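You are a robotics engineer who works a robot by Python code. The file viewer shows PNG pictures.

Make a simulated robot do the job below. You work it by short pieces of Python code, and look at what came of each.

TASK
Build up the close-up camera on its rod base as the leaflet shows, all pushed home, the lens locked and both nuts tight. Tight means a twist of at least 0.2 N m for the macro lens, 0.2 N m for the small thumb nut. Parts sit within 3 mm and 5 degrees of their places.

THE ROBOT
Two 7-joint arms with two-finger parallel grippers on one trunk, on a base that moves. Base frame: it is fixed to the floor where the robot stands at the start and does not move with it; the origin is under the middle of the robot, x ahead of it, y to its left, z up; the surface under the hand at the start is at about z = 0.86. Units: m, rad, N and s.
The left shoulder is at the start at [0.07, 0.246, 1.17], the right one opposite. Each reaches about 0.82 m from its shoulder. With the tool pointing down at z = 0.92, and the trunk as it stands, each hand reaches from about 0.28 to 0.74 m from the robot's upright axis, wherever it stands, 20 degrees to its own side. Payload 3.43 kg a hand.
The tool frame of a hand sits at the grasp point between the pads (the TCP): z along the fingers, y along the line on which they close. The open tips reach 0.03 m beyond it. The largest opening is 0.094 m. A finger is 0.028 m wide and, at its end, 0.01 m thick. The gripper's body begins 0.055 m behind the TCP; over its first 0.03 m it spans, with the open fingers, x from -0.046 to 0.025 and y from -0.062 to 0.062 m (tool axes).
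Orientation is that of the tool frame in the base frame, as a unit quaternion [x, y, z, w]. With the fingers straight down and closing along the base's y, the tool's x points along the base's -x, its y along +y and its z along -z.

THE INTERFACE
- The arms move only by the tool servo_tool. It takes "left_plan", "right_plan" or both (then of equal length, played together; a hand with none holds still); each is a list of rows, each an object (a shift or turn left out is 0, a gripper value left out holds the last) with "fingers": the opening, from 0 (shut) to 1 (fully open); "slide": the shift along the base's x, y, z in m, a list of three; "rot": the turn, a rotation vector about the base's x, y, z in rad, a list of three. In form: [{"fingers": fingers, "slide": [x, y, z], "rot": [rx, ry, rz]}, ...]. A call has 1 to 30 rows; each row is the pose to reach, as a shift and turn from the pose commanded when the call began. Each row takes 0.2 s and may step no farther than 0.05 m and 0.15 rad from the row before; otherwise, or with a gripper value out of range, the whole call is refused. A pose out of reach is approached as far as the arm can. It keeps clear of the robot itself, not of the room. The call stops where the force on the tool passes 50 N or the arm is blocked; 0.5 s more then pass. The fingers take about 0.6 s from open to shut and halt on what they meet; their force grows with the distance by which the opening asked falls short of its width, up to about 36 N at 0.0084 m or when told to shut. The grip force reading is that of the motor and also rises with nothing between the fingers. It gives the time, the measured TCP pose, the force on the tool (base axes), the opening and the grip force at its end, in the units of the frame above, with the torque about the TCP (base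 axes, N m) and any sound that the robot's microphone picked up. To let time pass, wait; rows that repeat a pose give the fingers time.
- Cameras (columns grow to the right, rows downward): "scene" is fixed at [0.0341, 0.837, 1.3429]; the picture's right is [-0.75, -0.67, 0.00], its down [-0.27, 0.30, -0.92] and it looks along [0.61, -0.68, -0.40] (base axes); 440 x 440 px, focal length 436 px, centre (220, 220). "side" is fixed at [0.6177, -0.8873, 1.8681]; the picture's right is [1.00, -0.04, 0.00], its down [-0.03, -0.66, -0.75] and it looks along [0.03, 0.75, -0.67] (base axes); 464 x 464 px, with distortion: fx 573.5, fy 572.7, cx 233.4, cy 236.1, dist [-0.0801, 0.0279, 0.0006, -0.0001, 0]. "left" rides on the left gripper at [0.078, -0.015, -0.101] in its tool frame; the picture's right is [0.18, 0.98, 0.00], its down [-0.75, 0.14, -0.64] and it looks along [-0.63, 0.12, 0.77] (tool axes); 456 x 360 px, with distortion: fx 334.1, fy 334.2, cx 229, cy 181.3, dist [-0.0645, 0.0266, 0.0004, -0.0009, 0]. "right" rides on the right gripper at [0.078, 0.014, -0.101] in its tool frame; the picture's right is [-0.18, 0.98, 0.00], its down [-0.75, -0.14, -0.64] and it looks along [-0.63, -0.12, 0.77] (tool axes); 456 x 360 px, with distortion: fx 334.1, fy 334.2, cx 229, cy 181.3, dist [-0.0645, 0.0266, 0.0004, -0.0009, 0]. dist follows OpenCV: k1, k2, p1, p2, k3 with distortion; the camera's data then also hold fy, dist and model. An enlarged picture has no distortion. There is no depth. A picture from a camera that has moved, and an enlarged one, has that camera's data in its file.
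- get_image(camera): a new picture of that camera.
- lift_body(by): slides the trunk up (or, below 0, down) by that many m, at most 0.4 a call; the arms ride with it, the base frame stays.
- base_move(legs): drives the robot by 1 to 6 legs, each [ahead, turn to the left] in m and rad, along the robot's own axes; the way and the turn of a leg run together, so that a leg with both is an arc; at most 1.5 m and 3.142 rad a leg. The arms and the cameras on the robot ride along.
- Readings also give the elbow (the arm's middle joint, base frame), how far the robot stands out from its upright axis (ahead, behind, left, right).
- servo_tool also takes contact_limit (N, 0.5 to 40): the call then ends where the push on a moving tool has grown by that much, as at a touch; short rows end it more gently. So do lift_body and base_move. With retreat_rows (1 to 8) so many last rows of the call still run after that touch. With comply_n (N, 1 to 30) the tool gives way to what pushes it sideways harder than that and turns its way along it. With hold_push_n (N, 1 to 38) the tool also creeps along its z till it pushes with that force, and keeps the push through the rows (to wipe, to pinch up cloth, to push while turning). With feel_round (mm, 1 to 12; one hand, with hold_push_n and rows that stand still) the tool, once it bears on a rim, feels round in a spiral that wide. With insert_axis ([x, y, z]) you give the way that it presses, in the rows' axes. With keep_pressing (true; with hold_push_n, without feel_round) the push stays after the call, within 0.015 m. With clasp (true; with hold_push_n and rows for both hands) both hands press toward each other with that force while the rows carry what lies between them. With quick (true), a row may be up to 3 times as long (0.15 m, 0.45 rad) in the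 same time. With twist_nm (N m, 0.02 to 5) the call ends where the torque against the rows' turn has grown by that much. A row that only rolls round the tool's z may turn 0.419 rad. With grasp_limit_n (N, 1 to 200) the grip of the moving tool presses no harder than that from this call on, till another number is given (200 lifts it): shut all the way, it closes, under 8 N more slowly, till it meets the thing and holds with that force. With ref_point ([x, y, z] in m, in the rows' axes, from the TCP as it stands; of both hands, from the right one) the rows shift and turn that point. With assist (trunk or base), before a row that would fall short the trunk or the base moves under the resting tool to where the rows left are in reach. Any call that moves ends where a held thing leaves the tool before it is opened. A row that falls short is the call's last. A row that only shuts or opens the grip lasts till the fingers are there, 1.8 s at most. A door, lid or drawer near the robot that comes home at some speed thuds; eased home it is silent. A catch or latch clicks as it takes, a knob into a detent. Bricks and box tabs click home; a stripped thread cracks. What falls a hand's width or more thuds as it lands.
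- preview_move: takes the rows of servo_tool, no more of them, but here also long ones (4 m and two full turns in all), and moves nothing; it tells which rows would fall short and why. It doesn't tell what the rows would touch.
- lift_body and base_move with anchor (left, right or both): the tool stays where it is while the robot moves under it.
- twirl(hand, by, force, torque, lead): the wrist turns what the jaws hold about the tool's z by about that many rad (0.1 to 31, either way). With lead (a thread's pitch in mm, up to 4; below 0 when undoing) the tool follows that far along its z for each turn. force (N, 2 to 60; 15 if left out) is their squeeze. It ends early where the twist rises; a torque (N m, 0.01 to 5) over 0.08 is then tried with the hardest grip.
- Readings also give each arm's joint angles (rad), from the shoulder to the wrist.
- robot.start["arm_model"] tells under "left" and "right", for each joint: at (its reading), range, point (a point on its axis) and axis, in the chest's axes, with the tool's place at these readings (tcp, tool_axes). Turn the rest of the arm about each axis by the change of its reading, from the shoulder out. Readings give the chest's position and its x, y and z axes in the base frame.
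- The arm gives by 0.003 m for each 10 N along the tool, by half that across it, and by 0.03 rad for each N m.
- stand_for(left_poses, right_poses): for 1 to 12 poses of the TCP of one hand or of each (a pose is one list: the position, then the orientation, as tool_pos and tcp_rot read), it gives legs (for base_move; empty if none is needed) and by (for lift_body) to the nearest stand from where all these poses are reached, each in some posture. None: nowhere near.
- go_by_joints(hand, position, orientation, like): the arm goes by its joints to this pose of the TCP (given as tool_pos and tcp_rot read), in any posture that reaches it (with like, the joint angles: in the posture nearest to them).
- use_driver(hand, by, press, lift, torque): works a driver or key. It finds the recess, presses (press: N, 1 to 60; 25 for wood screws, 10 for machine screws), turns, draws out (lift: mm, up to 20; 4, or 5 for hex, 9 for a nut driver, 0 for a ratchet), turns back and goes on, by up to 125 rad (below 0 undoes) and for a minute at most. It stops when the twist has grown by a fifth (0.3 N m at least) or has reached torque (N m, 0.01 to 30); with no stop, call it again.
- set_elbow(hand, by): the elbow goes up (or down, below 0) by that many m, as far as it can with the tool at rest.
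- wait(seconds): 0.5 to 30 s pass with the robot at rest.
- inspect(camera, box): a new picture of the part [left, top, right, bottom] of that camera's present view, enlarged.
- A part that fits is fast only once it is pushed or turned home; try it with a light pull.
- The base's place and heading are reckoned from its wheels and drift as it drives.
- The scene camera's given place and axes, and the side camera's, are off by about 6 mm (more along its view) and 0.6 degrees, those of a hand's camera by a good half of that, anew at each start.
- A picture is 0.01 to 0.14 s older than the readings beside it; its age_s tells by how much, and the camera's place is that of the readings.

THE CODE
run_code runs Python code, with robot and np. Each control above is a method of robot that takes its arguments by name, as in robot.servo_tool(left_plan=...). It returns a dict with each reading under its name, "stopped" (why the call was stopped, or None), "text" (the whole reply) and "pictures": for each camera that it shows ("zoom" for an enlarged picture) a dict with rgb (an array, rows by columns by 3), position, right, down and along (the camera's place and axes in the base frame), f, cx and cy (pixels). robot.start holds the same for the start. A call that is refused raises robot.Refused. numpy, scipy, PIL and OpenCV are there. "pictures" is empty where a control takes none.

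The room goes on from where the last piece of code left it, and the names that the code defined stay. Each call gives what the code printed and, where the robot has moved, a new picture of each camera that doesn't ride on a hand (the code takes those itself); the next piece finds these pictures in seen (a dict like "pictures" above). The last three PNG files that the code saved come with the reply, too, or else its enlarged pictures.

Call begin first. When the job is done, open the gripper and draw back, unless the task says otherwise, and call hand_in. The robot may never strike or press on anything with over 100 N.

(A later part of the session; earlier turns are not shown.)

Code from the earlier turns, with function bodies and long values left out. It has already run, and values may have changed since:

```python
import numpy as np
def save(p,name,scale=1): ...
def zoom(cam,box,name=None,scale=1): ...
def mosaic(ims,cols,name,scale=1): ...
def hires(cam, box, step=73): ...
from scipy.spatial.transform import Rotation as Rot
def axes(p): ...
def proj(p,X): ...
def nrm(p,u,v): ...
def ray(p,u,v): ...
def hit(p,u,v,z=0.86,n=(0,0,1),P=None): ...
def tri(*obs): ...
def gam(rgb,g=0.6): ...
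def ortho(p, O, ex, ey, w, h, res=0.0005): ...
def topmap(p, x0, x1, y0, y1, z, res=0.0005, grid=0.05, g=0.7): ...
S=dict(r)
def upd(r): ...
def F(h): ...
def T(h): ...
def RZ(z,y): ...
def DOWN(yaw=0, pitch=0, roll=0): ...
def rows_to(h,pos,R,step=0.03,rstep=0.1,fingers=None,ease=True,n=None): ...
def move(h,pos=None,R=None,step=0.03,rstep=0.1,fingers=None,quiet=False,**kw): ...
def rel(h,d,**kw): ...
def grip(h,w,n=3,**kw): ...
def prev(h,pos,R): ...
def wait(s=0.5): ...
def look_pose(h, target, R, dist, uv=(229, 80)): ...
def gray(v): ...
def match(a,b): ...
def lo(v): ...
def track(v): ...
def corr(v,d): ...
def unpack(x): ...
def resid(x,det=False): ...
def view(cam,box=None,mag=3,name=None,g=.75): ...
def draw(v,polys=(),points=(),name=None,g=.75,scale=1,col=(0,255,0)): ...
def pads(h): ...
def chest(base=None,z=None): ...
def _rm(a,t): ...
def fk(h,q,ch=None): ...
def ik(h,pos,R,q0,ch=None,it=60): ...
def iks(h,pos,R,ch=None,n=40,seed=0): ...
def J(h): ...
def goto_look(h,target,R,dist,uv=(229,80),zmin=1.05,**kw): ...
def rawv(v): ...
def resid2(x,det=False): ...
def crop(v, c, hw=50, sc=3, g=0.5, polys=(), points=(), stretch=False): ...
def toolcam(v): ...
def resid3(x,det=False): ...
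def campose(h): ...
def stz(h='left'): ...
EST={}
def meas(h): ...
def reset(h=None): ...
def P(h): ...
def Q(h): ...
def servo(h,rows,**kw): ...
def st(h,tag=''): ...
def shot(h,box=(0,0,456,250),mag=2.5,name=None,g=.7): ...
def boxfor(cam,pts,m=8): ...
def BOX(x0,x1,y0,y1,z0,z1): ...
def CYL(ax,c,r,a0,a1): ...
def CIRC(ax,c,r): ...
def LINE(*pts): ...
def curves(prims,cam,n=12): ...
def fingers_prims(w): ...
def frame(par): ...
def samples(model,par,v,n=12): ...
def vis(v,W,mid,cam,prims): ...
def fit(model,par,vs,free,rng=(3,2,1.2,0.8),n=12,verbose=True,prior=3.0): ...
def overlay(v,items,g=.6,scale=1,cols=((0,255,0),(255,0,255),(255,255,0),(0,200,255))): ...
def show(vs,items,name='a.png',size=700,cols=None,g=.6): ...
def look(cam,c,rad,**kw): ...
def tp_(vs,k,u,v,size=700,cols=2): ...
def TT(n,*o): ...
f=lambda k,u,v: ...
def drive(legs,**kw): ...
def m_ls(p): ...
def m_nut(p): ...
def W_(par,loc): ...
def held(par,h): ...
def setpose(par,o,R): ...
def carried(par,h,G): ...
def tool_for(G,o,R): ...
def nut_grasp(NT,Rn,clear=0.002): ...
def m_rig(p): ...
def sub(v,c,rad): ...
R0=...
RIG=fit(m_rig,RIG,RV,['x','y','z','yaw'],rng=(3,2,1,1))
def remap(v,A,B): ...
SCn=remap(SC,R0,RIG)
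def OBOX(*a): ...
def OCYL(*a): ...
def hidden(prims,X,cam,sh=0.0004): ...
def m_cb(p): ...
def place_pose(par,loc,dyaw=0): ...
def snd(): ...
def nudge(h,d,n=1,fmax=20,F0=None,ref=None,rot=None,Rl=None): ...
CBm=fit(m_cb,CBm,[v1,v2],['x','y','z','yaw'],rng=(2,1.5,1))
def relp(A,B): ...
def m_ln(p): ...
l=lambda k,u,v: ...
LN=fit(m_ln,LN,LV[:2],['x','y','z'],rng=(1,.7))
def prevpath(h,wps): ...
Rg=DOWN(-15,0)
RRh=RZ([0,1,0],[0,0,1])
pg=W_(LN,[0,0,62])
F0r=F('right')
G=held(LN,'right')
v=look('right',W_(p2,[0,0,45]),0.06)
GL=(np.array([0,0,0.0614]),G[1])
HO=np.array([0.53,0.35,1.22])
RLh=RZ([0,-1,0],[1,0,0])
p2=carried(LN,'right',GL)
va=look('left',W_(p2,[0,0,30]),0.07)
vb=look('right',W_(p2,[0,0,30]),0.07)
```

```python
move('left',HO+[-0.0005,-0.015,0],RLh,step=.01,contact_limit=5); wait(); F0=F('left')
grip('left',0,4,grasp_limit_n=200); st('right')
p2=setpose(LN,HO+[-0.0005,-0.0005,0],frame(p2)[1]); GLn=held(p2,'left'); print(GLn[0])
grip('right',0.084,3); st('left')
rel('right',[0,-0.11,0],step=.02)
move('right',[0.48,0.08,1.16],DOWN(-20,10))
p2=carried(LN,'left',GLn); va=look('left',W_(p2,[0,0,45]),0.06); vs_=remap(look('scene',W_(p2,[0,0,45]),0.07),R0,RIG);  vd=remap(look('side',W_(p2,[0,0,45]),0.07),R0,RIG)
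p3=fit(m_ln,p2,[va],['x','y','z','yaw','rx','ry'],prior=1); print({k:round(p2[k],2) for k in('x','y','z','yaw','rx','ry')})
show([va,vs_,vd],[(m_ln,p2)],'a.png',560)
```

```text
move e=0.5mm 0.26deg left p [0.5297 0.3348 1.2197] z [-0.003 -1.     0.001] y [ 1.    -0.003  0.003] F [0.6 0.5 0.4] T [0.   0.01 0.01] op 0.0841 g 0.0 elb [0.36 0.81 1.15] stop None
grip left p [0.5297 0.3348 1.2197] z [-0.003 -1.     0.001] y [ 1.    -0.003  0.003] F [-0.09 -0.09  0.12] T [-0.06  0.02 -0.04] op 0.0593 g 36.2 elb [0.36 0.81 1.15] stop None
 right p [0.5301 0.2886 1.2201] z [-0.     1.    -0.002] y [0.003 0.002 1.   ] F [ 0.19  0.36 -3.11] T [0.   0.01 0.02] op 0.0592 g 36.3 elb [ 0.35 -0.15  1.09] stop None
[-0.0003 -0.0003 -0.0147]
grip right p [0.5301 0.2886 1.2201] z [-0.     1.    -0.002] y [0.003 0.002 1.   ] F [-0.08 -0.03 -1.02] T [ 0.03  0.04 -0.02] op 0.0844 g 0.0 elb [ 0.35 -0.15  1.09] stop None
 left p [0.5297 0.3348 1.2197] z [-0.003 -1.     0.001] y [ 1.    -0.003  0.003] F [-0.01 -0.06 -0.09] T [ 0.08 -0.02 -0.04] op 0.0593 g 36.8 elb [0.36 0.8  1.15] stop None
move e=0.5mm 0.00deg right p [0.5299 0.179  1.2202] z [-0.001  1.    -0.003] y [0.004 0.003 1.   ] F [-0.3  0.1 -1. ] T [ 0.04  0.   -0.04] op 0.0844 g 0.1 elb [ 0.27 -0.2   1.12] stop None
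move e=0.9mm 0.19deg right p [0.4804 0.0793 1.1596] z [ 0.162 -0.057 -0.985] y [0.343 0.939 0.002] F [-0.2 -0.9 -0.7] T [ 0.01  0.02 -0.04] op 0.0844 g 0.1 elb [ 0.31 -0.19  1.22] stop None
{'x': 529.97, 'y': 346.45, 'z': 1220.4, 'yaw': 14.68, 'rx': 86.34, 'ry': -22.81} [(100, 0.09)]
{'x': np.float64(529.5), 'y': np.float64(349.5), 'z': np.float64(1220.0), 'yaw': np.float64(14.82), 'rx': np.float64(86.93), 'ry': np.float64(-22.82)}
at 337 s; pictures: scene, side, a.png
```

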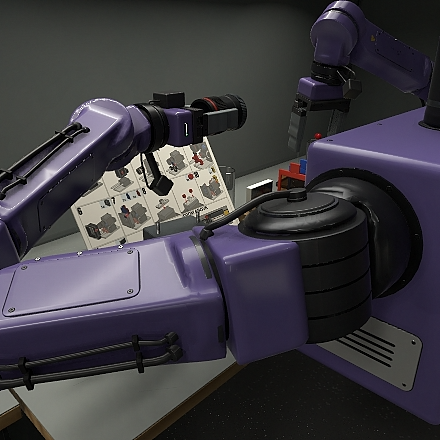

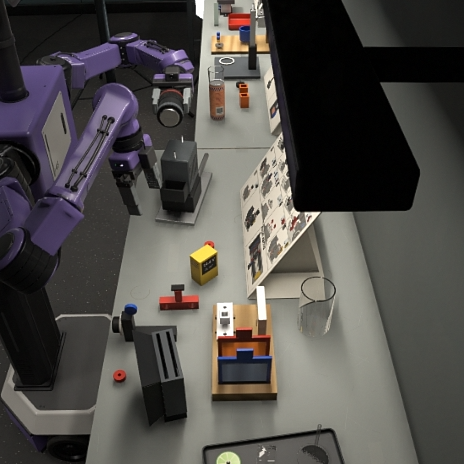

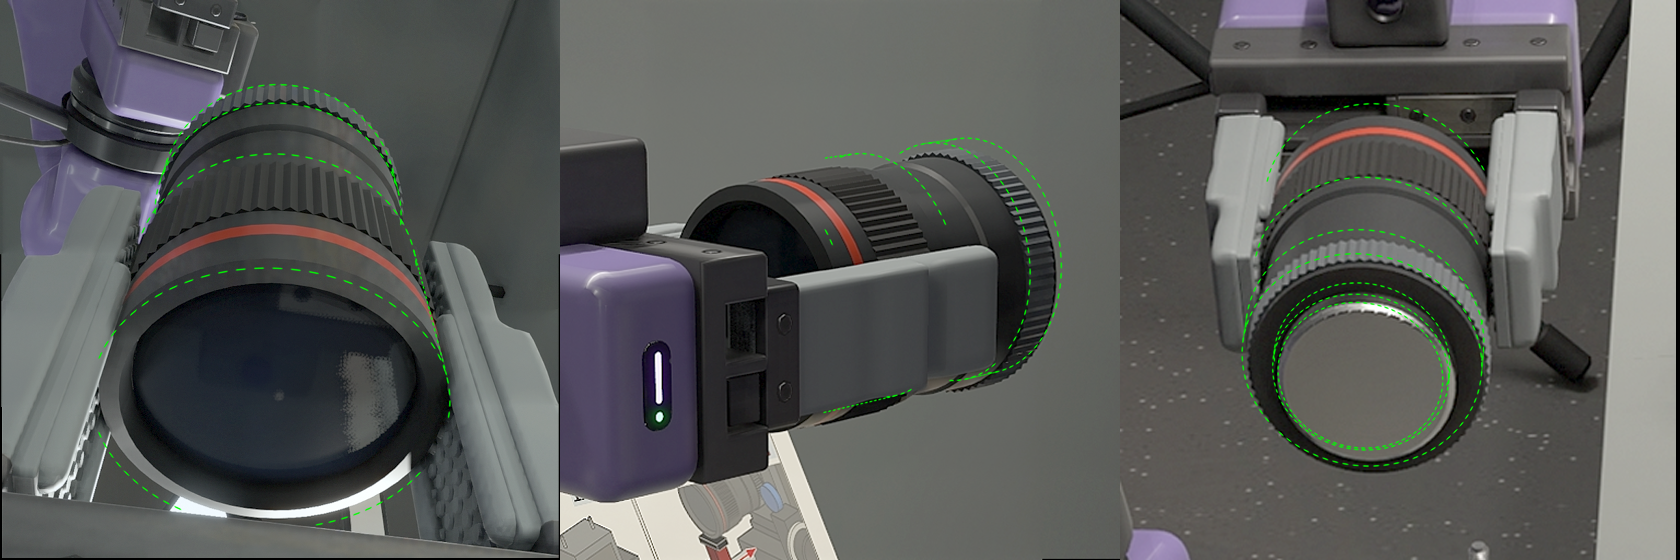

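```python
wait(1); st('left'); st('right')
def m_plug(p): return [CIRC(2,[0,0,p['h4']],p['r5']),OCYL(2,[0,0,0],p['r3'],0,p['h3'])]
pc=HO+[0,0.06,-0.02]; EC=[]
for ang in (0,-90,-180):
    R=RLh*Rot.from_rotvec([0,0,np.radians(ang)])
    move('left',pc,R,rstep=.14); wait()
    p2=carried(LN,'left',GLn); v=remap(look('side',W_(p2,[0,0,86]),0.04),R0,RIG)
    p3=fit(m_plug,p2,[v],['x','z'],rng=(4,3,2,1),prior=5,verbose=False)
    e=(frame(p3)[0]-frame(p2)[0])*1e3; EC.append((v,p3)); print(ang,e.round(2),F('left'),J('left'))
mosaic([overlay(v,[(m_plug,p)]) for v,p in EC],3,'a.png',1.5)
```

```text
left p [0.5297 0.3348 1.2197] z [-0.003 -1.     0.001] y [ 1.    -0.003  0.003] F [-0.06 -0.22 -0.07] T [ 0.14 -0.01  0.02] op 0.0593 g 35.9 elb [0.36 0.8  1.15] stop None
 right p [0.4804 0.0793 1.1596] z [ 0.162 -0.057 -0.985] y [0.343 0.939 0.002] F [ 0.2   0.32 -0.08] T [ 0.   -0.02 -0.02] op 0.0844 g 0.1 elb [ 0.31 -0.19  1.22] stop None
move e=0.2mm 0.13deg left p [0.5298 0.4099 1.2   ] z [ 0.    -1.    -0.002] y [ 1.     0.    -0.002] F [0.4 0.  0. ] T [ 0.07 -0.01  0.02] op 0.0593 g 36.0 elb [0.3  0.84 1.15] stop None
0 [ 3.27  0.   -1.69] [-0.22 -0.01  0.01] [ 1.211  1.281  2.033  2.19   0.005 -0.808 -1.11 ]
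move e=1.1mm 0.15deg left p [0.531  0.4097 1.1997] z [ 0.001 -1.    -0.002] y [-0.001  0.002 -1.   ] F [ 0.1 -0.7  0.6] T [ 0.08 -0.02 -0.01] op 0.0593 g 36.1 elb [0.3  0.84 1.17] stop None
-90 [ 3.09  0.   -2.71] [-0.21  0.04  0.23] [ 1.534  1.302  1.703  2.183  0.145 -0.799  0.347]
move e=0.6mm 0.21deg left p [0.5301 0.4105 1.1999] z [ 0.001 -1.    -0.003] y [-1.    -0.001  0.   ] F [-0.3  0.4  0.9] T [0.1  0.02 0.  ] op 0.0593 g 35.8 elb [0.3  0.84 1.19] stop None
-180 [ 0.2   0.   -3.89] [ 0.29 -0.27  0.15] [ 1.723  1.311  1.492  2.19   0.23  -0.796  1.836]
at 348 s; pictures: scene, side, a.png
```

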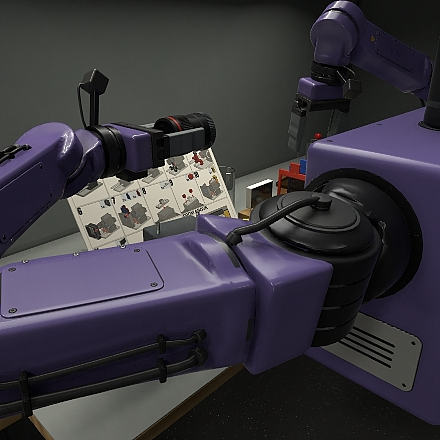

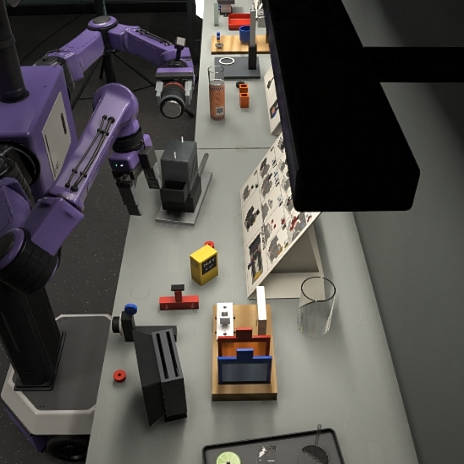

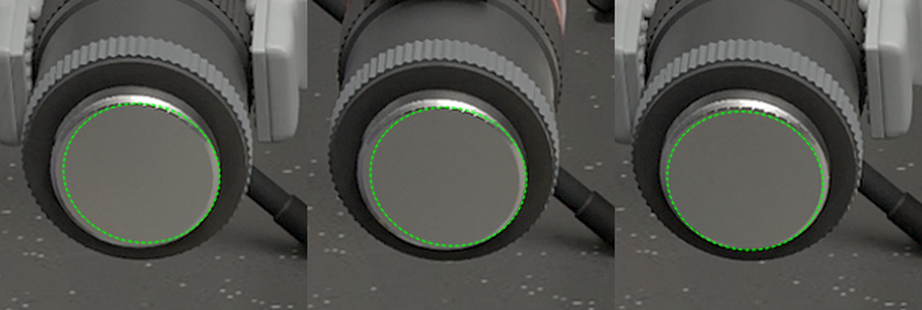

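```python
def RI(ang):  # ang: degrees of tightening roll from camera-up
    return Rot.from_euler('z',CBm['yaw'],degrees=True)*RZ([0,-1,0],[-1,0,0])*Rot.from_rotvec([0,0,np.radians(ang)])
TIP=72.0
def PI(gap): return W_(CBm,[0,CBm['ml']+gap+TIP,CBm['mz']])
move('left',PI(30)+[0,0,0.15],RI(0))
move('left',PI(30),RI(0),step=.02)
move('left',PI(12),RI(0),step=.005,contact_limit=4); wait()
c=W_(CBm,[0,15,65]); IV=[]
for ang in (0,90):
    move('left',PI(12),RI(ang),rstep=.12); wait()
    v=look('left',c,0.075); pl=carried(LN,'left',GLn); v['occ']=[(m_ln,pl)]; IV.append(v); v['pl']=pl
    p3=fit(m_cb,CBm,[v],['x','z'],rng=(2,1.5,1)); print(relp(CBm,p3)[0])
mosaic([overlay(v,[(m_cb,CBm),(m_ln,v['pl'])],.5) for v in IV],2,'a.png')
```

```text
move e=0.8mm 0.21deg left p [0.5649 0.56   1.1448] z [-0.205 -0.979 -0.002] y [-0.979  0.205  0.   ] F [-0.2 -0.2 -0.1] T [ 0.12 -0.02  0.02] op 0.0593 g 35.6 elb [0.28 0.85 1.18] stop None
move e=0.4mm 0.21deg left p [0.5656 0.5596 0.9954] z [-0.205 -0.979  0.003] y [-0.979  0.205 -0.   ] F [-0.7  0.3 -0.3] T [0.11 0.01 0.03] op 0.0593 g 35.8 elb [0.32 0.83 1.14] stop None
move e=0.7mm 0.09deg left p [0.5622 0.5415 0.9953] z [-0.209 -0.978  0.001] y [-0.978  0.209 -0.   ] F [-0.7 -0.6  0.1] T [0.1  0.02 0.01] op 0.0593 g 35.7 elb [0.32 0.83 1.14] stop None
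move e=0.3mm 0.07deg left p [0.5621 0.5421 0.9949] z [-0.209 -0.978  0.   ] y [-0.978  0.209  0.   ] F [ 0.6 -0.2  0.3] T [ 0.09  0.   -0.01] op 0.0593 g 35.6 elb [0.32 0.83 1.14] stop None
{'x': 543.48, 'z': 930.68} [(58, 0.04)]
[0.94 0.2  0.07]
move e=0.6mm 0.14deg left p [0.5616 0.5424 0.9955] z [-0.207 -0.978 -0.001] y [-0.001  0.002 -1.   ] F [0.4 0.5 0.5] T [ 0.08  0.01 -0.02] op 0.0593 g 36.0 elb [0.31 0.83 1.13] stop None
{'x': 543.01, 'z': 930.99} [(242, 0.09)]
[0.47 0.1  0.38]
at 360 s; pictures: scene, side, a.png
```

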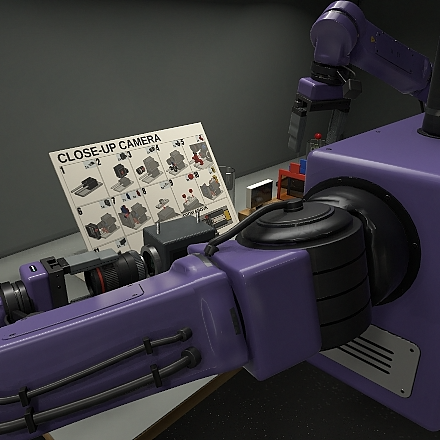

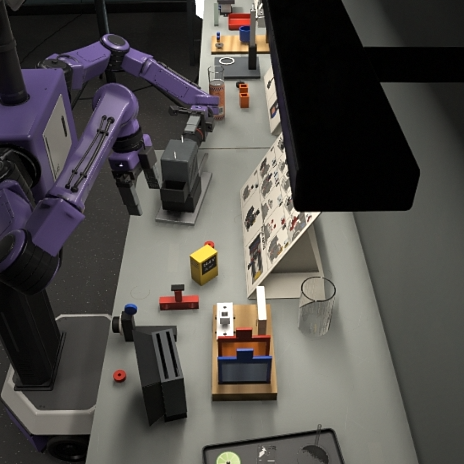

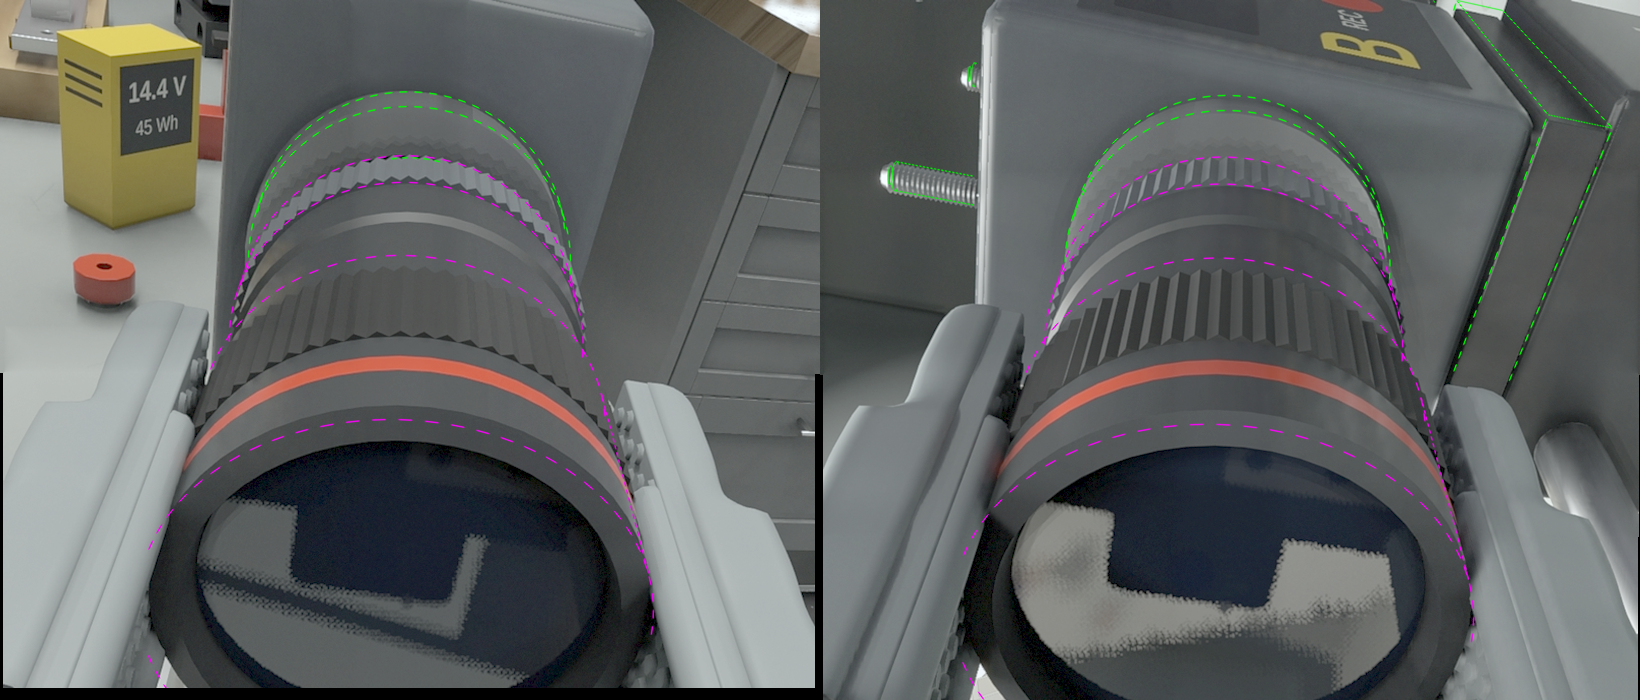

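```python
o,R=frame(CBm); CBm=setpose(CBm,o+R.apply([0.0007,0,0.0003]),R)
move('left',PI(12),RI(-20),rstep=.12)
Rp=DOWN(-35,0); pp=W_(CBm,[0,-50,CBm['h']+30])
prevpath('right',[(pp+[0,-0.1,0.06],Rp),(pp+[0,0,0.05],Rp),(pp,Rp)])
move('right',pp+[0,-0.1,0.06],Rp,fingers=0.002/0.094)
move('right',pp+[0,0,0.04],Rp,step=.02)
v=look('right',W_(CBm,[0,-40,115]),0.07); p3=fit(m_cb,CBm,[v],['x','y'],rng=(2,1.5,1)); show([v],[(m_cb,CBm)],'a.png',600,1)
```

```text
move e=0.8mm 0.07deg left p [0.5621 0.5415 0.9947] z [-0.206 -0.978  0.   ] y [-0.919  0.194  0.342] F [ 0.6 -0.4  0.1] T [0.07 0.   0.  ] op 0.0593 g 35.4 elb [0.32 0.83 1.15] stop None
right every row is in reach
move e=0.4mm 0.16deg right p [0.5331 0.3016 1.1357] z [ 0.001 -0.002 -1.   ] y [ 0.573  0.82  -0.001] F [-0.8  0.7  0.4] T [-0.01 -0.01 -0.01] op 0.0022 g 0.0 elb [ 0.46 -0.01  1.21] stop None
move e=0.7mm 0.13deg right p [0.5329 0.4021 1.1151] z [ 0.002 -0.001 -1.   ] y [ 0.573  0.82  -0.   ] F [-0.3  0.5 -0.4] T [ 0.01  0.03 -0.02] op 0.0022 g 0.1 elb [0.48 0.09 1.21] stop None
{'x': 544.06, 'y': 450.34} [(306, 0.13)]
at 369 s; pictures: scene, side, a.png
```

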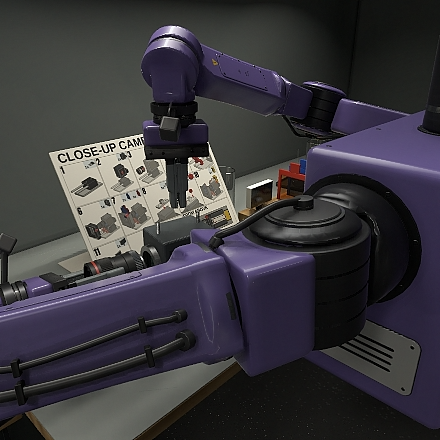

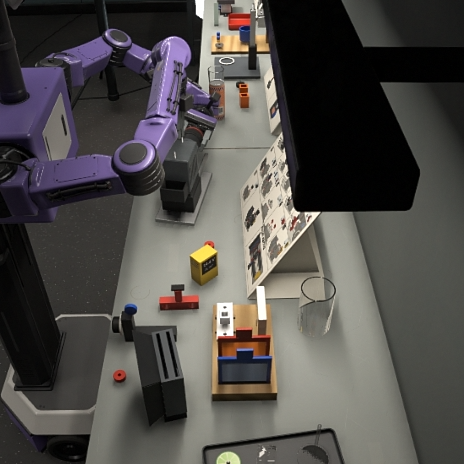

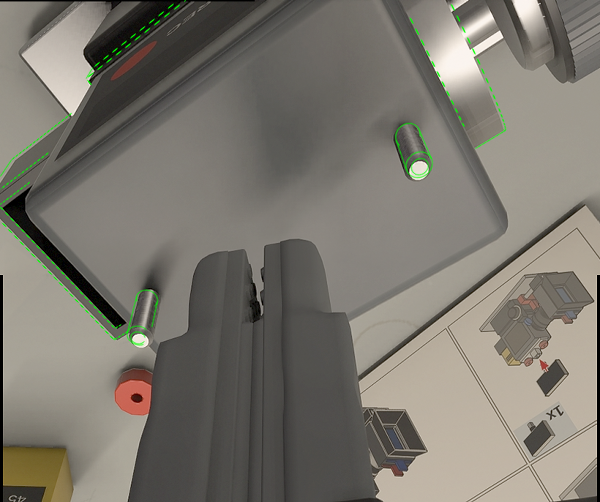

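```python
move('right',pp+[0,0,0.006],Rp,step=.01)
move('right',pp+[0,0,-0.004],Rp,step=.0015,contact_limit=3); print((P('right')-pp)*1e3)
r=servo('right',[{'slide':[0,0,0]}]*10,hold_push_n=34); st('right'); print((P('right')-pp)*1e3)
r=servo('right',[{'slide':[0,0,0]}]*8,hold_push_n=20,keep_pressing=True); st('right'); print((P('right')-pp)*1e3)
```

```text
move e=0.4mm 0.11deg right p [0.5328 0.4021 1.0821] z [-0.001  0.001 -1.   ] y [0.573 0.82  0.   ] F [ 0.5 -0.7 -0.5] T [-0.04  0.02  0.  ] op 0.0022 g 0.0 elb [0.48 0.08 1.18] stop None
move e=3.9mm 0.27deg right p [0.5328 0.4027 1.0755] z [-0.002  0.003 -1.   ] y [0.572 0.82  0.001] F [0.8 1.1 1.3] T [ 0.   -0.04  0.02] op 0.0022 g 0.0 elb [0.48 0.08 1.18] stop stopped in row 9 (right hand): the force on the tool changed by as much as was asked; the commanded pose now lies on the row's line, as far along as the tool got
   >> stopped in row 9 (right hand): the force on the tool changed by as much as was asked; the commanded pose now lies on the row's line, as far along as the tool got
[-0.0218  0.8068 -0.1929]
 right p [0.5323 0.402  1.0751] z [ 0.006  0.008 -1.   ] y [0.571 0.821 0.01 ] F [ 4.24  0.77 28.28] T [-0.14  0.06  0.  ] op 0.0018 g 0.1 elb [0.48 0.08 1.18] stop None
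[-0.5558  0.1021 -0.6515]
 right p [0.5324 0.4021 1.0751] z [ 0.004  0.006 -1.   ] y [0.571 0.821 0.007] F [ 3.51  1.31 21.81] T [-0.09  0.02 -0.01] op 0.0018 g 0.1 elb [0.48 0.08 1.18] stop None
[-0.4649  0.2463 -0.6531]
at 377 s; pictures: scene, side
```

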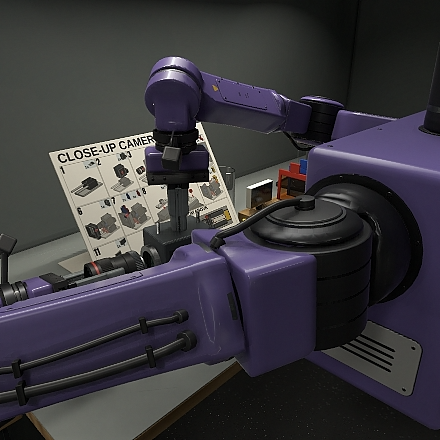

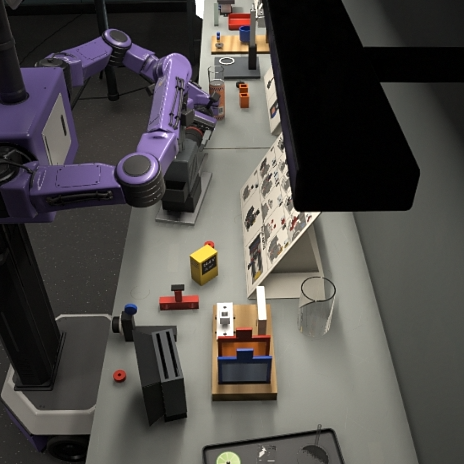

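```python
Rb=frame(CBm)[1]; av=Rb.apply([0,1,0])
move('left',PI(4),RI(-20),step=.002,contact_limit=4); wait(); F0=F('left'); print(T('left'))
nudge('left',-av*0.001,14,fmax=7,F0=F0,ref=PI(0),Rl=Rb); st('right')
```

```text
move e=0.5mm 0.07deg left p [0.5607 0.5345 0.9955] z [-0.207 -0.978  0.   ] y [-0.92   0.195  0.341] F [-1.5  0.3 -0.5] T [ 0.1  -0.01  0.  ] op 0.0593 g 36.5 elb [0.32 0.83 1.15] stop None
[ 0.1   0.02 -0.02]
cmd [-0.3  3.4  0.1] meas [ 0.8  4.4 -0.2] F [ 0.1  0.3 -0.5] T [ 0.13  0.03 -0.02] op 0.0593 []
cmd [-0.3  2.4  0.1] meas [ 1.   3.9 -0.7] F [-0.3  0.2  0.2] T [ 0.09  0.02 -0.01] op 0.0593 []
cmd [-0.3  1.4  0.1] meas [ 1.3  1.6 -1. ] F [-0.2  0.1  0.2] T [ 0.11 -0.01 -0.01] op 0.0593 []
cmd [-0.3  0.4  0.1] meas [ 0.5 -0.4 -1.1] F [ 0.1  0.3 -0.1] T [0.09 0.02 0.  ] op 0.0593 []
cmd [-0.3 -0.6  0.1] meas [ 0.6 -0.7 -1.5] F [ 0.4 -0.1 -0.2] T [ 0.1  -0.01 -0.01] op 0.0593 []
cmd [-0.3 -1.6  0.1] meas [ 0.1 -0.9 -0.6] F [ 0.4 -0.1 -0.2] T [ 0.12 -0.03  0.05] op 0.0593 []
cmd [-0.3 -2.6  0.1] meas [-0.8 -2.8 -0.6] F [ 0.8  0.5 -0.3] T [0.09 0.03 0.03] op 0.0593 []
cmd [-0.3 -3.6  0.1] meas [ 1.8 -3.5 -0.2] F [-0.4  0.2 -0. ] T [ 0.03  0.01 -0.03] op 0.0593 []
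cmd [-0.3 -4.6  0.1] meas [-0.3 -4.6  0.1] F [ 0.6  0.8 -0.4] T [-0.01  0.01  0.03] op 0.0593 []
cmd [-0.3 -5.6  0.1] meas [ 0.3 -6.1 -0.2] F [ 0.6  0.2 -0.3] T [-0.02 -0.05  0.04] op 0.0593 []
cmd [-0.3 -6.6  0.1] meas [ 0.4 -6.1 -0.2] F [-0.8  1.5 -0.5] T [-0.04  0.03  0.03] op 0.0593 []
cmd [-0.3 -7.6  0.1] meas [ 0.4 -6.1 -0.2] F [-1.2  4.5 -0.1] T [-0.03  0.04  0.02] op 0.0593 []
cmd [-0.3 -8.6  0.1] meas [ 0.4 -6.1 -0.2] F [0.3 6.3 0.4] T [-0.06  0.03  0.01] op 0.0593 []
cmd [-0.3 -9.6  0.1] meas [ 0.4 -6.1 -0.2] F [-0.5  8.8  0.1] T [-0.06  0.04 -0.03] op 0.0592 []
 right p [0.5324 0.4021 1.0751] z [ 0.004  0.006 -1.   ] y [0.571 0.821 0.007] F [ 3.15 -2.97 20.82] T [-0.07  0.02  0.06] op 0.0019 g 0.1 elb [0.48 0.08 1.18] stop None
at 390 s; pictures: scene, side
```

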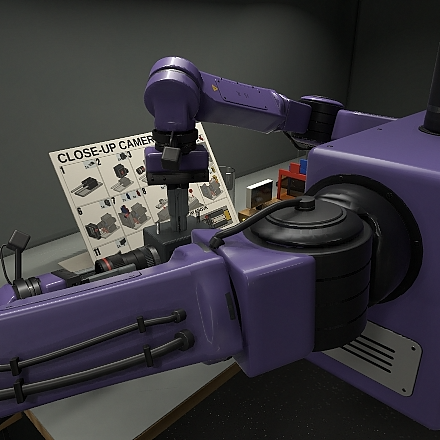

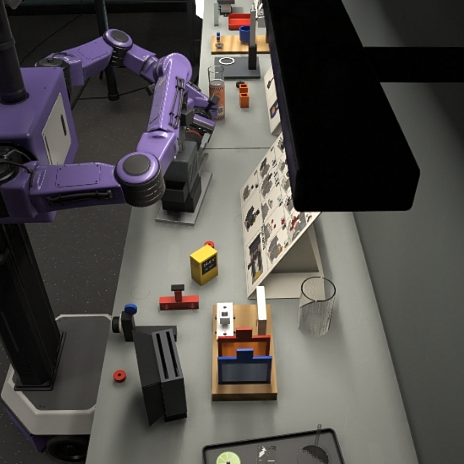

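```python
c=W_(CBm,[0,10,75]); g1=remap(look('scene',c,0.045,g=.5),R0,RIG); save(gam(g1['rgb'],.5),'a.png',2.2)
nudge('left',av*0.001,1,F0=F0,ref=PI(0),Rl=Rb)
zt=Q('left').apply([0,0,1]); tot=0
def twist(h,deg,n,tmax,T0=0,adv=0,F0=None):
    tot=0
    for i in range(n):
        zt=Q(h).apply([0,0,1]); rv=zt*np.radians(deg); d=zt*adv
        row={'slide':list(map(float,d)),'rot':list(map(float,rv))}; pre=list(EST[h])
        r=upd(robot.servo_tool(**{h+'_plan':[row,row,row]})); mp,mq=meas(h)
        EST[h]=[mp,mq,1.] if r['stopped'] else [pre[0]+d,Rot.from_rotvec(rv)*pre[1],pre[2]]; tot+=deg
        tq=Q(h).inv().apply(T(h)); f=Q(h).inv().apply(F(h)-(0 if F0 is None else F0))
        print('%6.1f'%tot,'lag %.1f'%np.degrees((Q(h).inv()*mq).as_rotvec()[2]),'dz %.1f'%((mp-P(h))@zt*1e3),'F',f.round(1),'T',tq.round(2),'op',S[h+'_opening'],snd())
        if r['stopped'] or abs(tq[2]-T0)>tmax or np.linalg.norm(f)>20: break
    return tot
twist('left',4,12,0.2,F0=F0)
```

```text
cmd [-0.3 -8.6  0.1] meas [ 0.4 -6.1 -0.2] F [-1.4  7.4  0.2] T [-0.03 -0.03  0.03] op 0.0592 []
   4.0 lag -0.0 dz -2.3 F [-0.2  0.1 -6.2] T [-0.08  0.12 -0.  ] op 0.0592 []
   8.0 lag -0.1 dz -2.6 F [-0.1 -0.4 -6.1] T [-0.09  0.11 -0.01] op 0.0592 []
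  12.0 lag 0.2 dz -2.1 F [-0.2 -1.  -5.9] T [-0.07  0.06 -0.05] op 0.0592 []
  16.0 lag 0.0 dz -2.7 F [-0.6 -0.6 -6.4] T [-0.05  0.13 -0.05] op 0.0592 []
  20.0 lag -0.2 dz -2.1 F [ 0.1 -0.2 -6.2] T [-0.03  0.1  -0.02] op 0.0592 []
  24.0 lag -0.3 dz -2.3 F [-0.2 -0.3 -5.9] T [-0.05  0.17 -0.06] op 0.0592 []
  28.0 lag 0.1 dz -2.2 F [ 0.  -0.7 -6.2] T [-0.1  -0.   -0.02] op 0.0592 []
  32.0 lag -0.0 dz -2.5 F [ 0.2 -0.2 -5.8] T [-0.04  0.15 -0.04] op 0.0592 []
  36.0 lag -0.1 dz -1.8 F [-0.4 -0.5 -6.6] T [-0.05  0.09  0.01] op 0.0592 []
  40.0 lag -0.1 dz -2.1 F [-0.2 -0.3 -6.1] T [ 0.01  0.17 -0.01] op 0.0592 []
  44.0 lag -0.2 dz -2.0 F [-0.3  0.1 -5.7] T [-0.01  0.2  -0.01] op 0.0592 []
  48.0 lag -0.1 dz -1.7 F [-0.4 -0.5 -6.2] T [-0.01  0.13 -0.06] op 0.0592 []
at 399 s; pictures: scene, side, a.png
```

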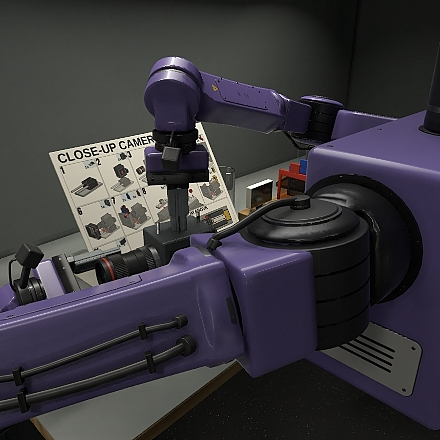

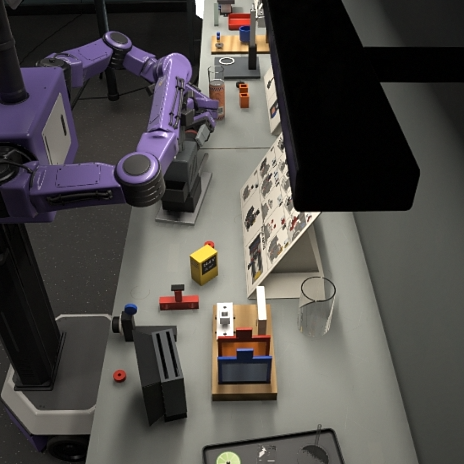

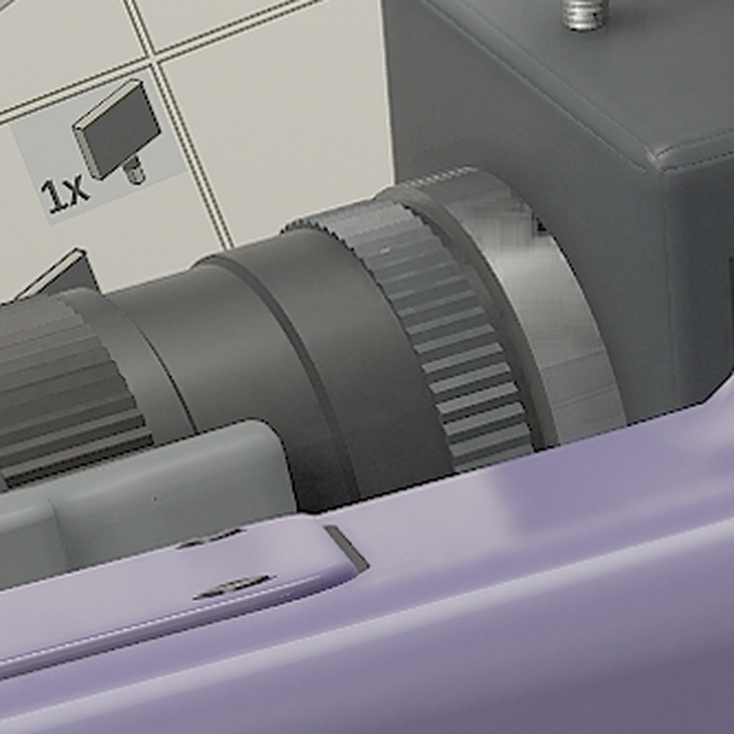

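```python
tot=48+twist('left',6,22,0.2,F0=F0); print(tot,J('left'))
```

```text
6.0 lag -0.2 dz -2.2 F [ 0.3  0.7 -4.5] T [ 0.05  0.07 -0.11] op 0.0592 []
  12.0 lag -0.4 dz -1.5 F [ 0.3  0.7 -4.4] T [ 0.    0.06 -0.13] op 0.0592 []
  18.0 lag -0.5 dz -1.9 F [ 0.7  0.9 -4.7] T [ 0.22  0.2  -0.21] op 0.0592 []
66 [ 1.363  1.203  1.332  1.662  0.463 -1.562  0.798]
at 401 s; pictures: scene, side
```

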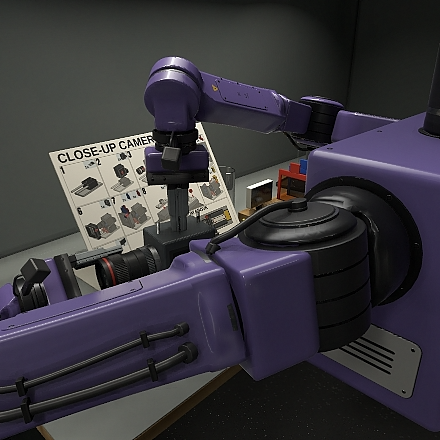

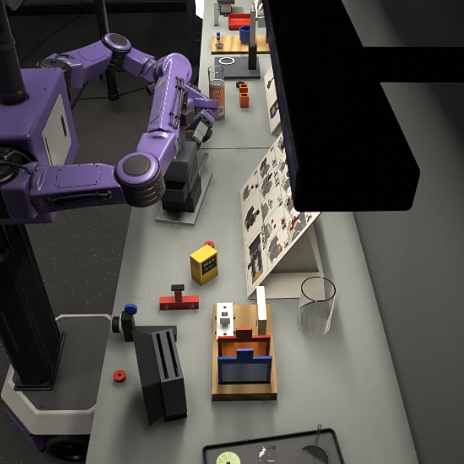

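```python
def tz(h,n=5):
    x=[]
    for i in range(n): wait(0.5); x.append(Q(h).inv().apply(T(h))[2])
    return np.mean(x)
print(tz('left'))
tot+=twist('left',2,14,0.33,F0=F0); print(tot,tz('left')); st('right')
```

```text
-0.1897219920149378
   2.0 lag -0.4 dz -2.0 F [ 0.5  0.6 -5. ] T [ 0.09  0.14 -0.18] op 0.0592 []
   4.0 lag -0.3 dz -1.5 F [ 0.9  0.8 -4.7] T [ 0.13  0.12 -0.21] op 0.0592 []
   6.0 lag -0.6 dz -1.3 F [ 1.2  0.5 -4.5] T [ 0.11  0.19 -0.2 ] op 0.0592 []
   8.0 lag -1.7 dz -1.8 F [ 0.9  1.  -4.9] T [ 0.1   0.14 -0.91] op 0.0592 []
74 -0.8771114346430144
 right p [0.5324 0.4021 1.0751] z [ 0.004  0.006 -1.   ] y [0.571 0.821 0.007] F [ 3.15 -0.93 20.98] T [-0.12  0.    0.02] op 0.0019 g 0.1 elb [0.48 0.08 1.18] stop None
at 409 s; pictures: scene, side
```

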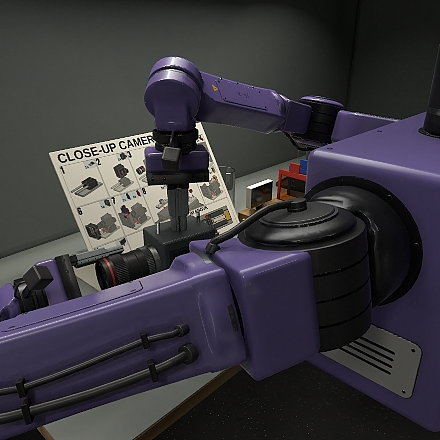

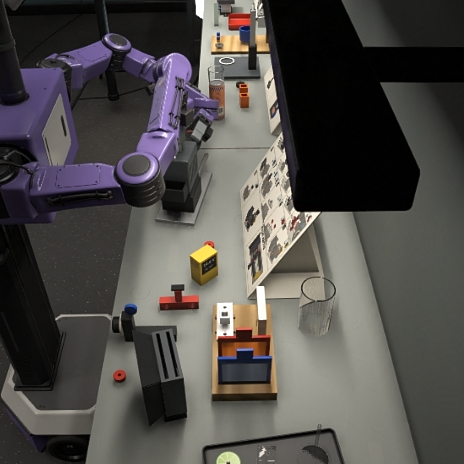

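```python
twist('left',-0.6,2,5,F0=F0)
nudge('left',av*0.001,5,fmax=6.5,F0=F0,ref=PI(0),Rl=Rb)
```

```text
-0.6 lag -1.1 dz -1.7 F [ 1.1  0.7 -4.9] T [ 0.04  0.08 -0.8 ] op 0.0592 []
  -1.2 lag -0.5 dz -1.7 F [ 1.   1.2 -4.5] T [ 0.02  0.04 -0.46] op 0.0592 []
cmd [-0.3 -7.6  0.1] meas [ 0.3 -6.9 -0.7] F [-0.7  2.5 -0.1] T [-0.08  0.44  0.01] op 0.0592 []
cmd [-0.3 -6.6  0.1] meas [ 0.3 -6.9 -0.7] F [-0.2  1.7 -0. ] T [-0.06  0.49 -0.01] op 0.0592 []
cmd [-0.3 -5.6  0.1] meas [ 0.3 -6.8 -0.7] F [ 0.5 -1.1 -0. ] T [-0.1   0.45  0.02] op 0.0592 []
cmd [-0.3 -4.6  0.1] meas [ 0.3 -6.8 -0.7] F [-0.9 -3.3 -0. ] T [-0.1   0.47  0.03] op 0.0592 []
cmd [-0.3 -3.6  0.1] meas [ 0.3 -6.8 -0.7] F [ 0.1 -6.1 -0.1] T [-0.05  0.47  0.09] op 0.0592 []
at 414 s; pictures: scene, side
```

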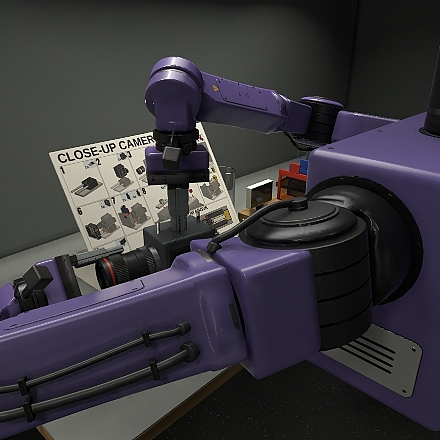

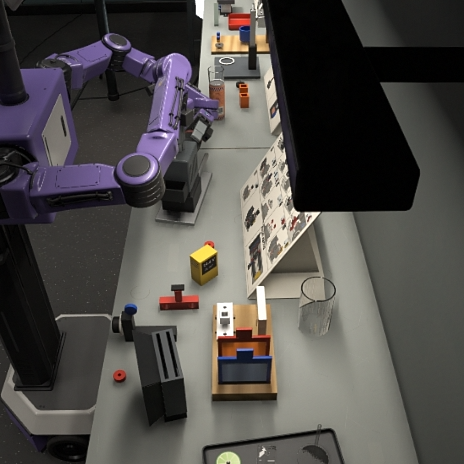

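```python
nudge('left',-av*0.0025,1,F0=F0,ref=PI(0),Rl=Rb)
grip('left',0.09,3); reset('left')
move('left',PI(10),RI(0),rstep=.12,contact_limit=5)
move('left',PI(25)+[0,0,0.14],RI(0),step=.02)
wait(); st('right')
reset('right'); rel('right',[0,0,0.06],step=.015)
c=W_(CBm,[0,30,75]); g1=remap(look('scene',c,0.08,g=.5),R0,RIG); save(gam(g1['rgb'],.5),'a.png',1.5)
```

```text
cmd [-0.3 -6.1  0.1] meas [ 0.3 -6.8 -0.7] F [ 0.3 -2.6 -0.1] T [-0.11  0.5   0.02] op 0.0592 []
grip left p [0.5585 0.5243 0.9955] z [-0.207 -0.978  0.   ] y [-0.591  0.125 -0.797] F [-0.11 -0.62 -0.6 ] T [0.03 0.02 0.  ] op 0.0903 g 0.1 elb [0.32 0.83 1.13] stop None
move e=0.5mm 0.12deg left p [0.5625 0.5396 0.9955] z [-0.209 -0.978 -0.   ] y [-0.978  0.209  0.001] F [-0.1 -0.2  0.1] T [0.   0.02 0.03] op 0.0903 g 0.0 elb [0.32 0.83 1.14] stop None
move e=0.6mm 0.07deg left p [0.5652 0.5544 1.1358] z [-0.208 -0.978 -0.   ] y [-0.978  0.208  0.001] F [-0.6  0.4  1. ] T [ 0.   -0.02  0.04] op 0.0903 g 0.1 elb [0.29 0.84 1.18] stop None
 right p [0.5324 0.4021 1.0751] z [ 0.004  0.006 -1.   ] y [0.571 0.821 0.007] F [ 3.15  0.45 20.41] T [-0.05  0.    0.02] op 0.0017 g 0.0 elb [0.48 0.08 1.19] stop None
move e=8.7mm 0.00deg right p [0.5324 0.4028 1.1263] z [-0.004  0.001 -1.   ] y [ 0.571  0.821 -0.002] F [-0.5  0.6  0. ] T [ 0.01  0.02 -0.01] op 0.0024 g 0.1 elb [0.48 0.08 1.22] stop None
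at 423 s; pictures: scene, side, a.png
```

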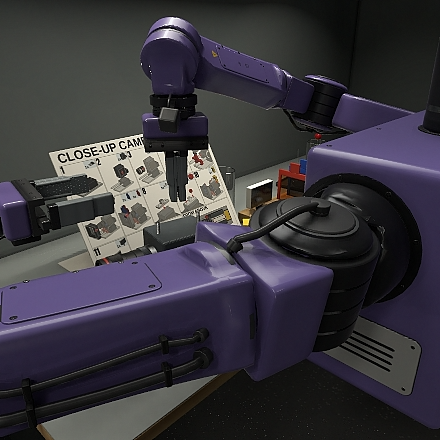

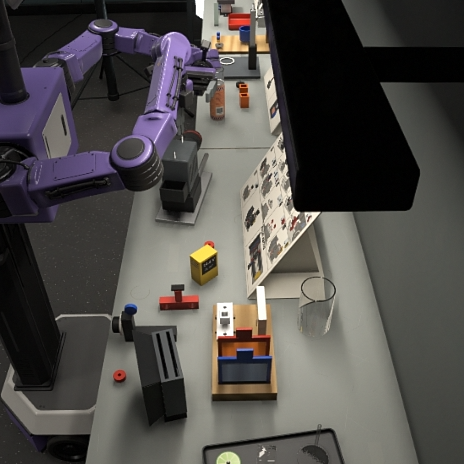

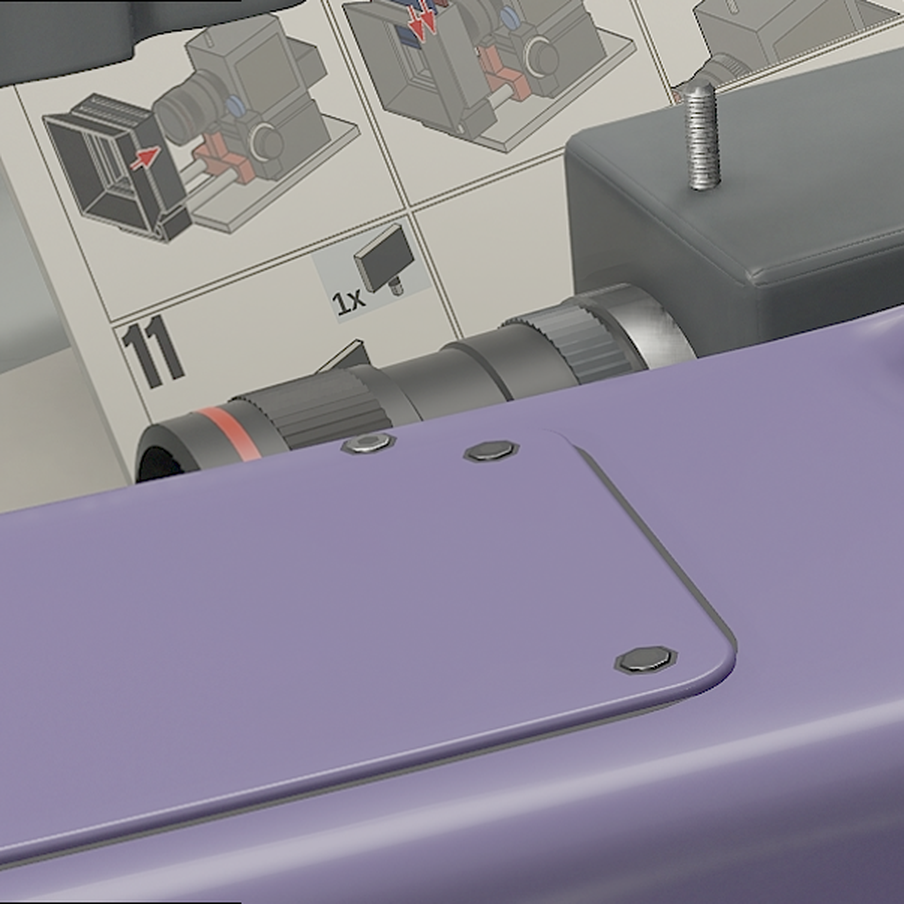

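```python
move('left',[0.55,0.70,1.2],DOWN(-102,50)*Rot.from_rotvec([0,0,-np.pi/2]))
move('right',[0.52,0.2,1.15],DOWN(-35,0),fingers=1)
FFc=[0.465,-0.07,0.90]
goto_look('right',FFc,DOWN(-100,10),0.34,uv=(229,100),zmin=1.07); st('right'); FV=[look('right',FFc,0.085)]
goto_look('right',FFc,DOWN(-50,15),0.36,uv=(229,100),zmin=1.07); st('right'); FV.append(look('right',FFc,0.085))
def m_ff(p): return [BOX(-p['L'],p['L'],-p['t'],p['t'],-p['hb'],p['ht'])]+[CIRC(1,[sx*30,sy*p['t'],0],p['r']) for sx in(-1,1) for sy in(-1,1)]+[
   BOX(-p['u1'],-p['L'],-p['ut'],p['ut'],-p['hb'],p['uh']),CYL(1,[-p['gx'],0,p['gz']],p['gr'],p['g0'],p['g1']),CYL(0,[0,0,p['kz']],p['wr'],-p['w1'],-p['u1']),CYL(0,[0,0,p['kz']],p['kr'],-p['k1'],-p['w1'])]
FF=dict(x=491,y=-71,z=873,yaw=-0.5,L=45,t=13,hb=13,ht=13,r=8,u1=69,ut=12.5,uh=65,gx=47,gz=78,gr=15,g0=0,g1=8,kz=35,wr=23,w1=72,kr=17,k1=87)
FVa=FV+[sub(SCn,FFc,0.085)]
FF=fit(m_ff,FF,FV,['x','y','yaw'],rng=(8,6,4,2),prior=10)
FF=fit(m_ff,FF,FVa,['x','y','z','yaw','L','t','hb','ht','r','u1','ut','uh','gx','gz','gr','g0','g1','kz','wr','w1','kr','k1'],rng=(4,3,2,1.5,1),prior=4)
show(FVa,[(m_ff,FF)],'a.png',600,g=.45)
```

```text
move e=0.6mm 0.18deg left p [0.5501 0.6997 1.1995] z [-0.159 -0.75  -0.642] y [ 0.131  0.628 -0.767] F [ 0.2 -0.3 -0.7] T [ 0.03 -0.01  0.01] op 0.0903 g 0.1 elb [0.27 0.85 1.2 ] stop None
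move e=0.5mm 0.13deg right p [0.5198 0.1998 1.1495] z [ 0.002  0.    -1.   ] y [0.575 0.818 0.001] F [ 0.7 -0.3  0.7] T [ 0.01 -0.01  0.  ] op 0.0937 g 0.1 elb [ 0.42 -0.1   1.22] stop None
 right p [0.4976 0.0296 1.0889] z [-0.031 -0.171 -0.985] y [ 0.985 -0.173 -0.001] F [-0.05 -0.02  0.28] T [-0.03  0.    0.  ] op 0.0937 g 0.1 elb [ 0.3  -0.19  1.19] stop None
move e=44.3mm 19.64deg right p [0.4356 0.037  1.0934] z [ 0.087 -0.209 -0.974] y [0.937 0.349 0.009] F [-0.7  0.2  0.4] T [0.   0.04 0.  ] op 0.0937 g 0.0 elb [ 0.26 -0.2   1.2 ] stop None
   >> right hand out of reach, approached as far as the arm can: row 7 (row 7: joint 4 at its end (1 is at the shoulder); short by 0.008 m and 0.052 rad)
 right p [0.4356 0.037  1.0934] z [ 0.087 -0.209 -0.974] y [0.937 0.349 0.009] F [ 0.07 -0.38  0.28] T [-0.02  0.05  0.02] op 0.0937 g 0.0 elb [ 0.26 -0.2   1.2 ] stop None
{'x': 493.73, 'y': -71.09, 'yaw': -1.15} [(381, 0.43), (419, 0.45)]
{'x': 493.66, 'y': -71.87, 'z': 868.49, 'yaw': -0.51, 'L': 44.82, 't': 12.98, 'hb': 10.02, 'ht': 15.11, 'r': 10.16, 'u1': 67.83, 'ut': 11.88, 'uh': 68.41, 'gx': 46.1, 'gz': 83.35, 'gr': 13.33, 'g0': 1.28, 'g1': 9.09, 'kz': 35.45, 'wr': 24.13, 'w1': 71.82, 'kr': 17.72, 'k1': 88.71} [(362, 0.14), (384, 0.29), (452, 0.15)]
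at 437 s; pictures: scene, side, a.png
```

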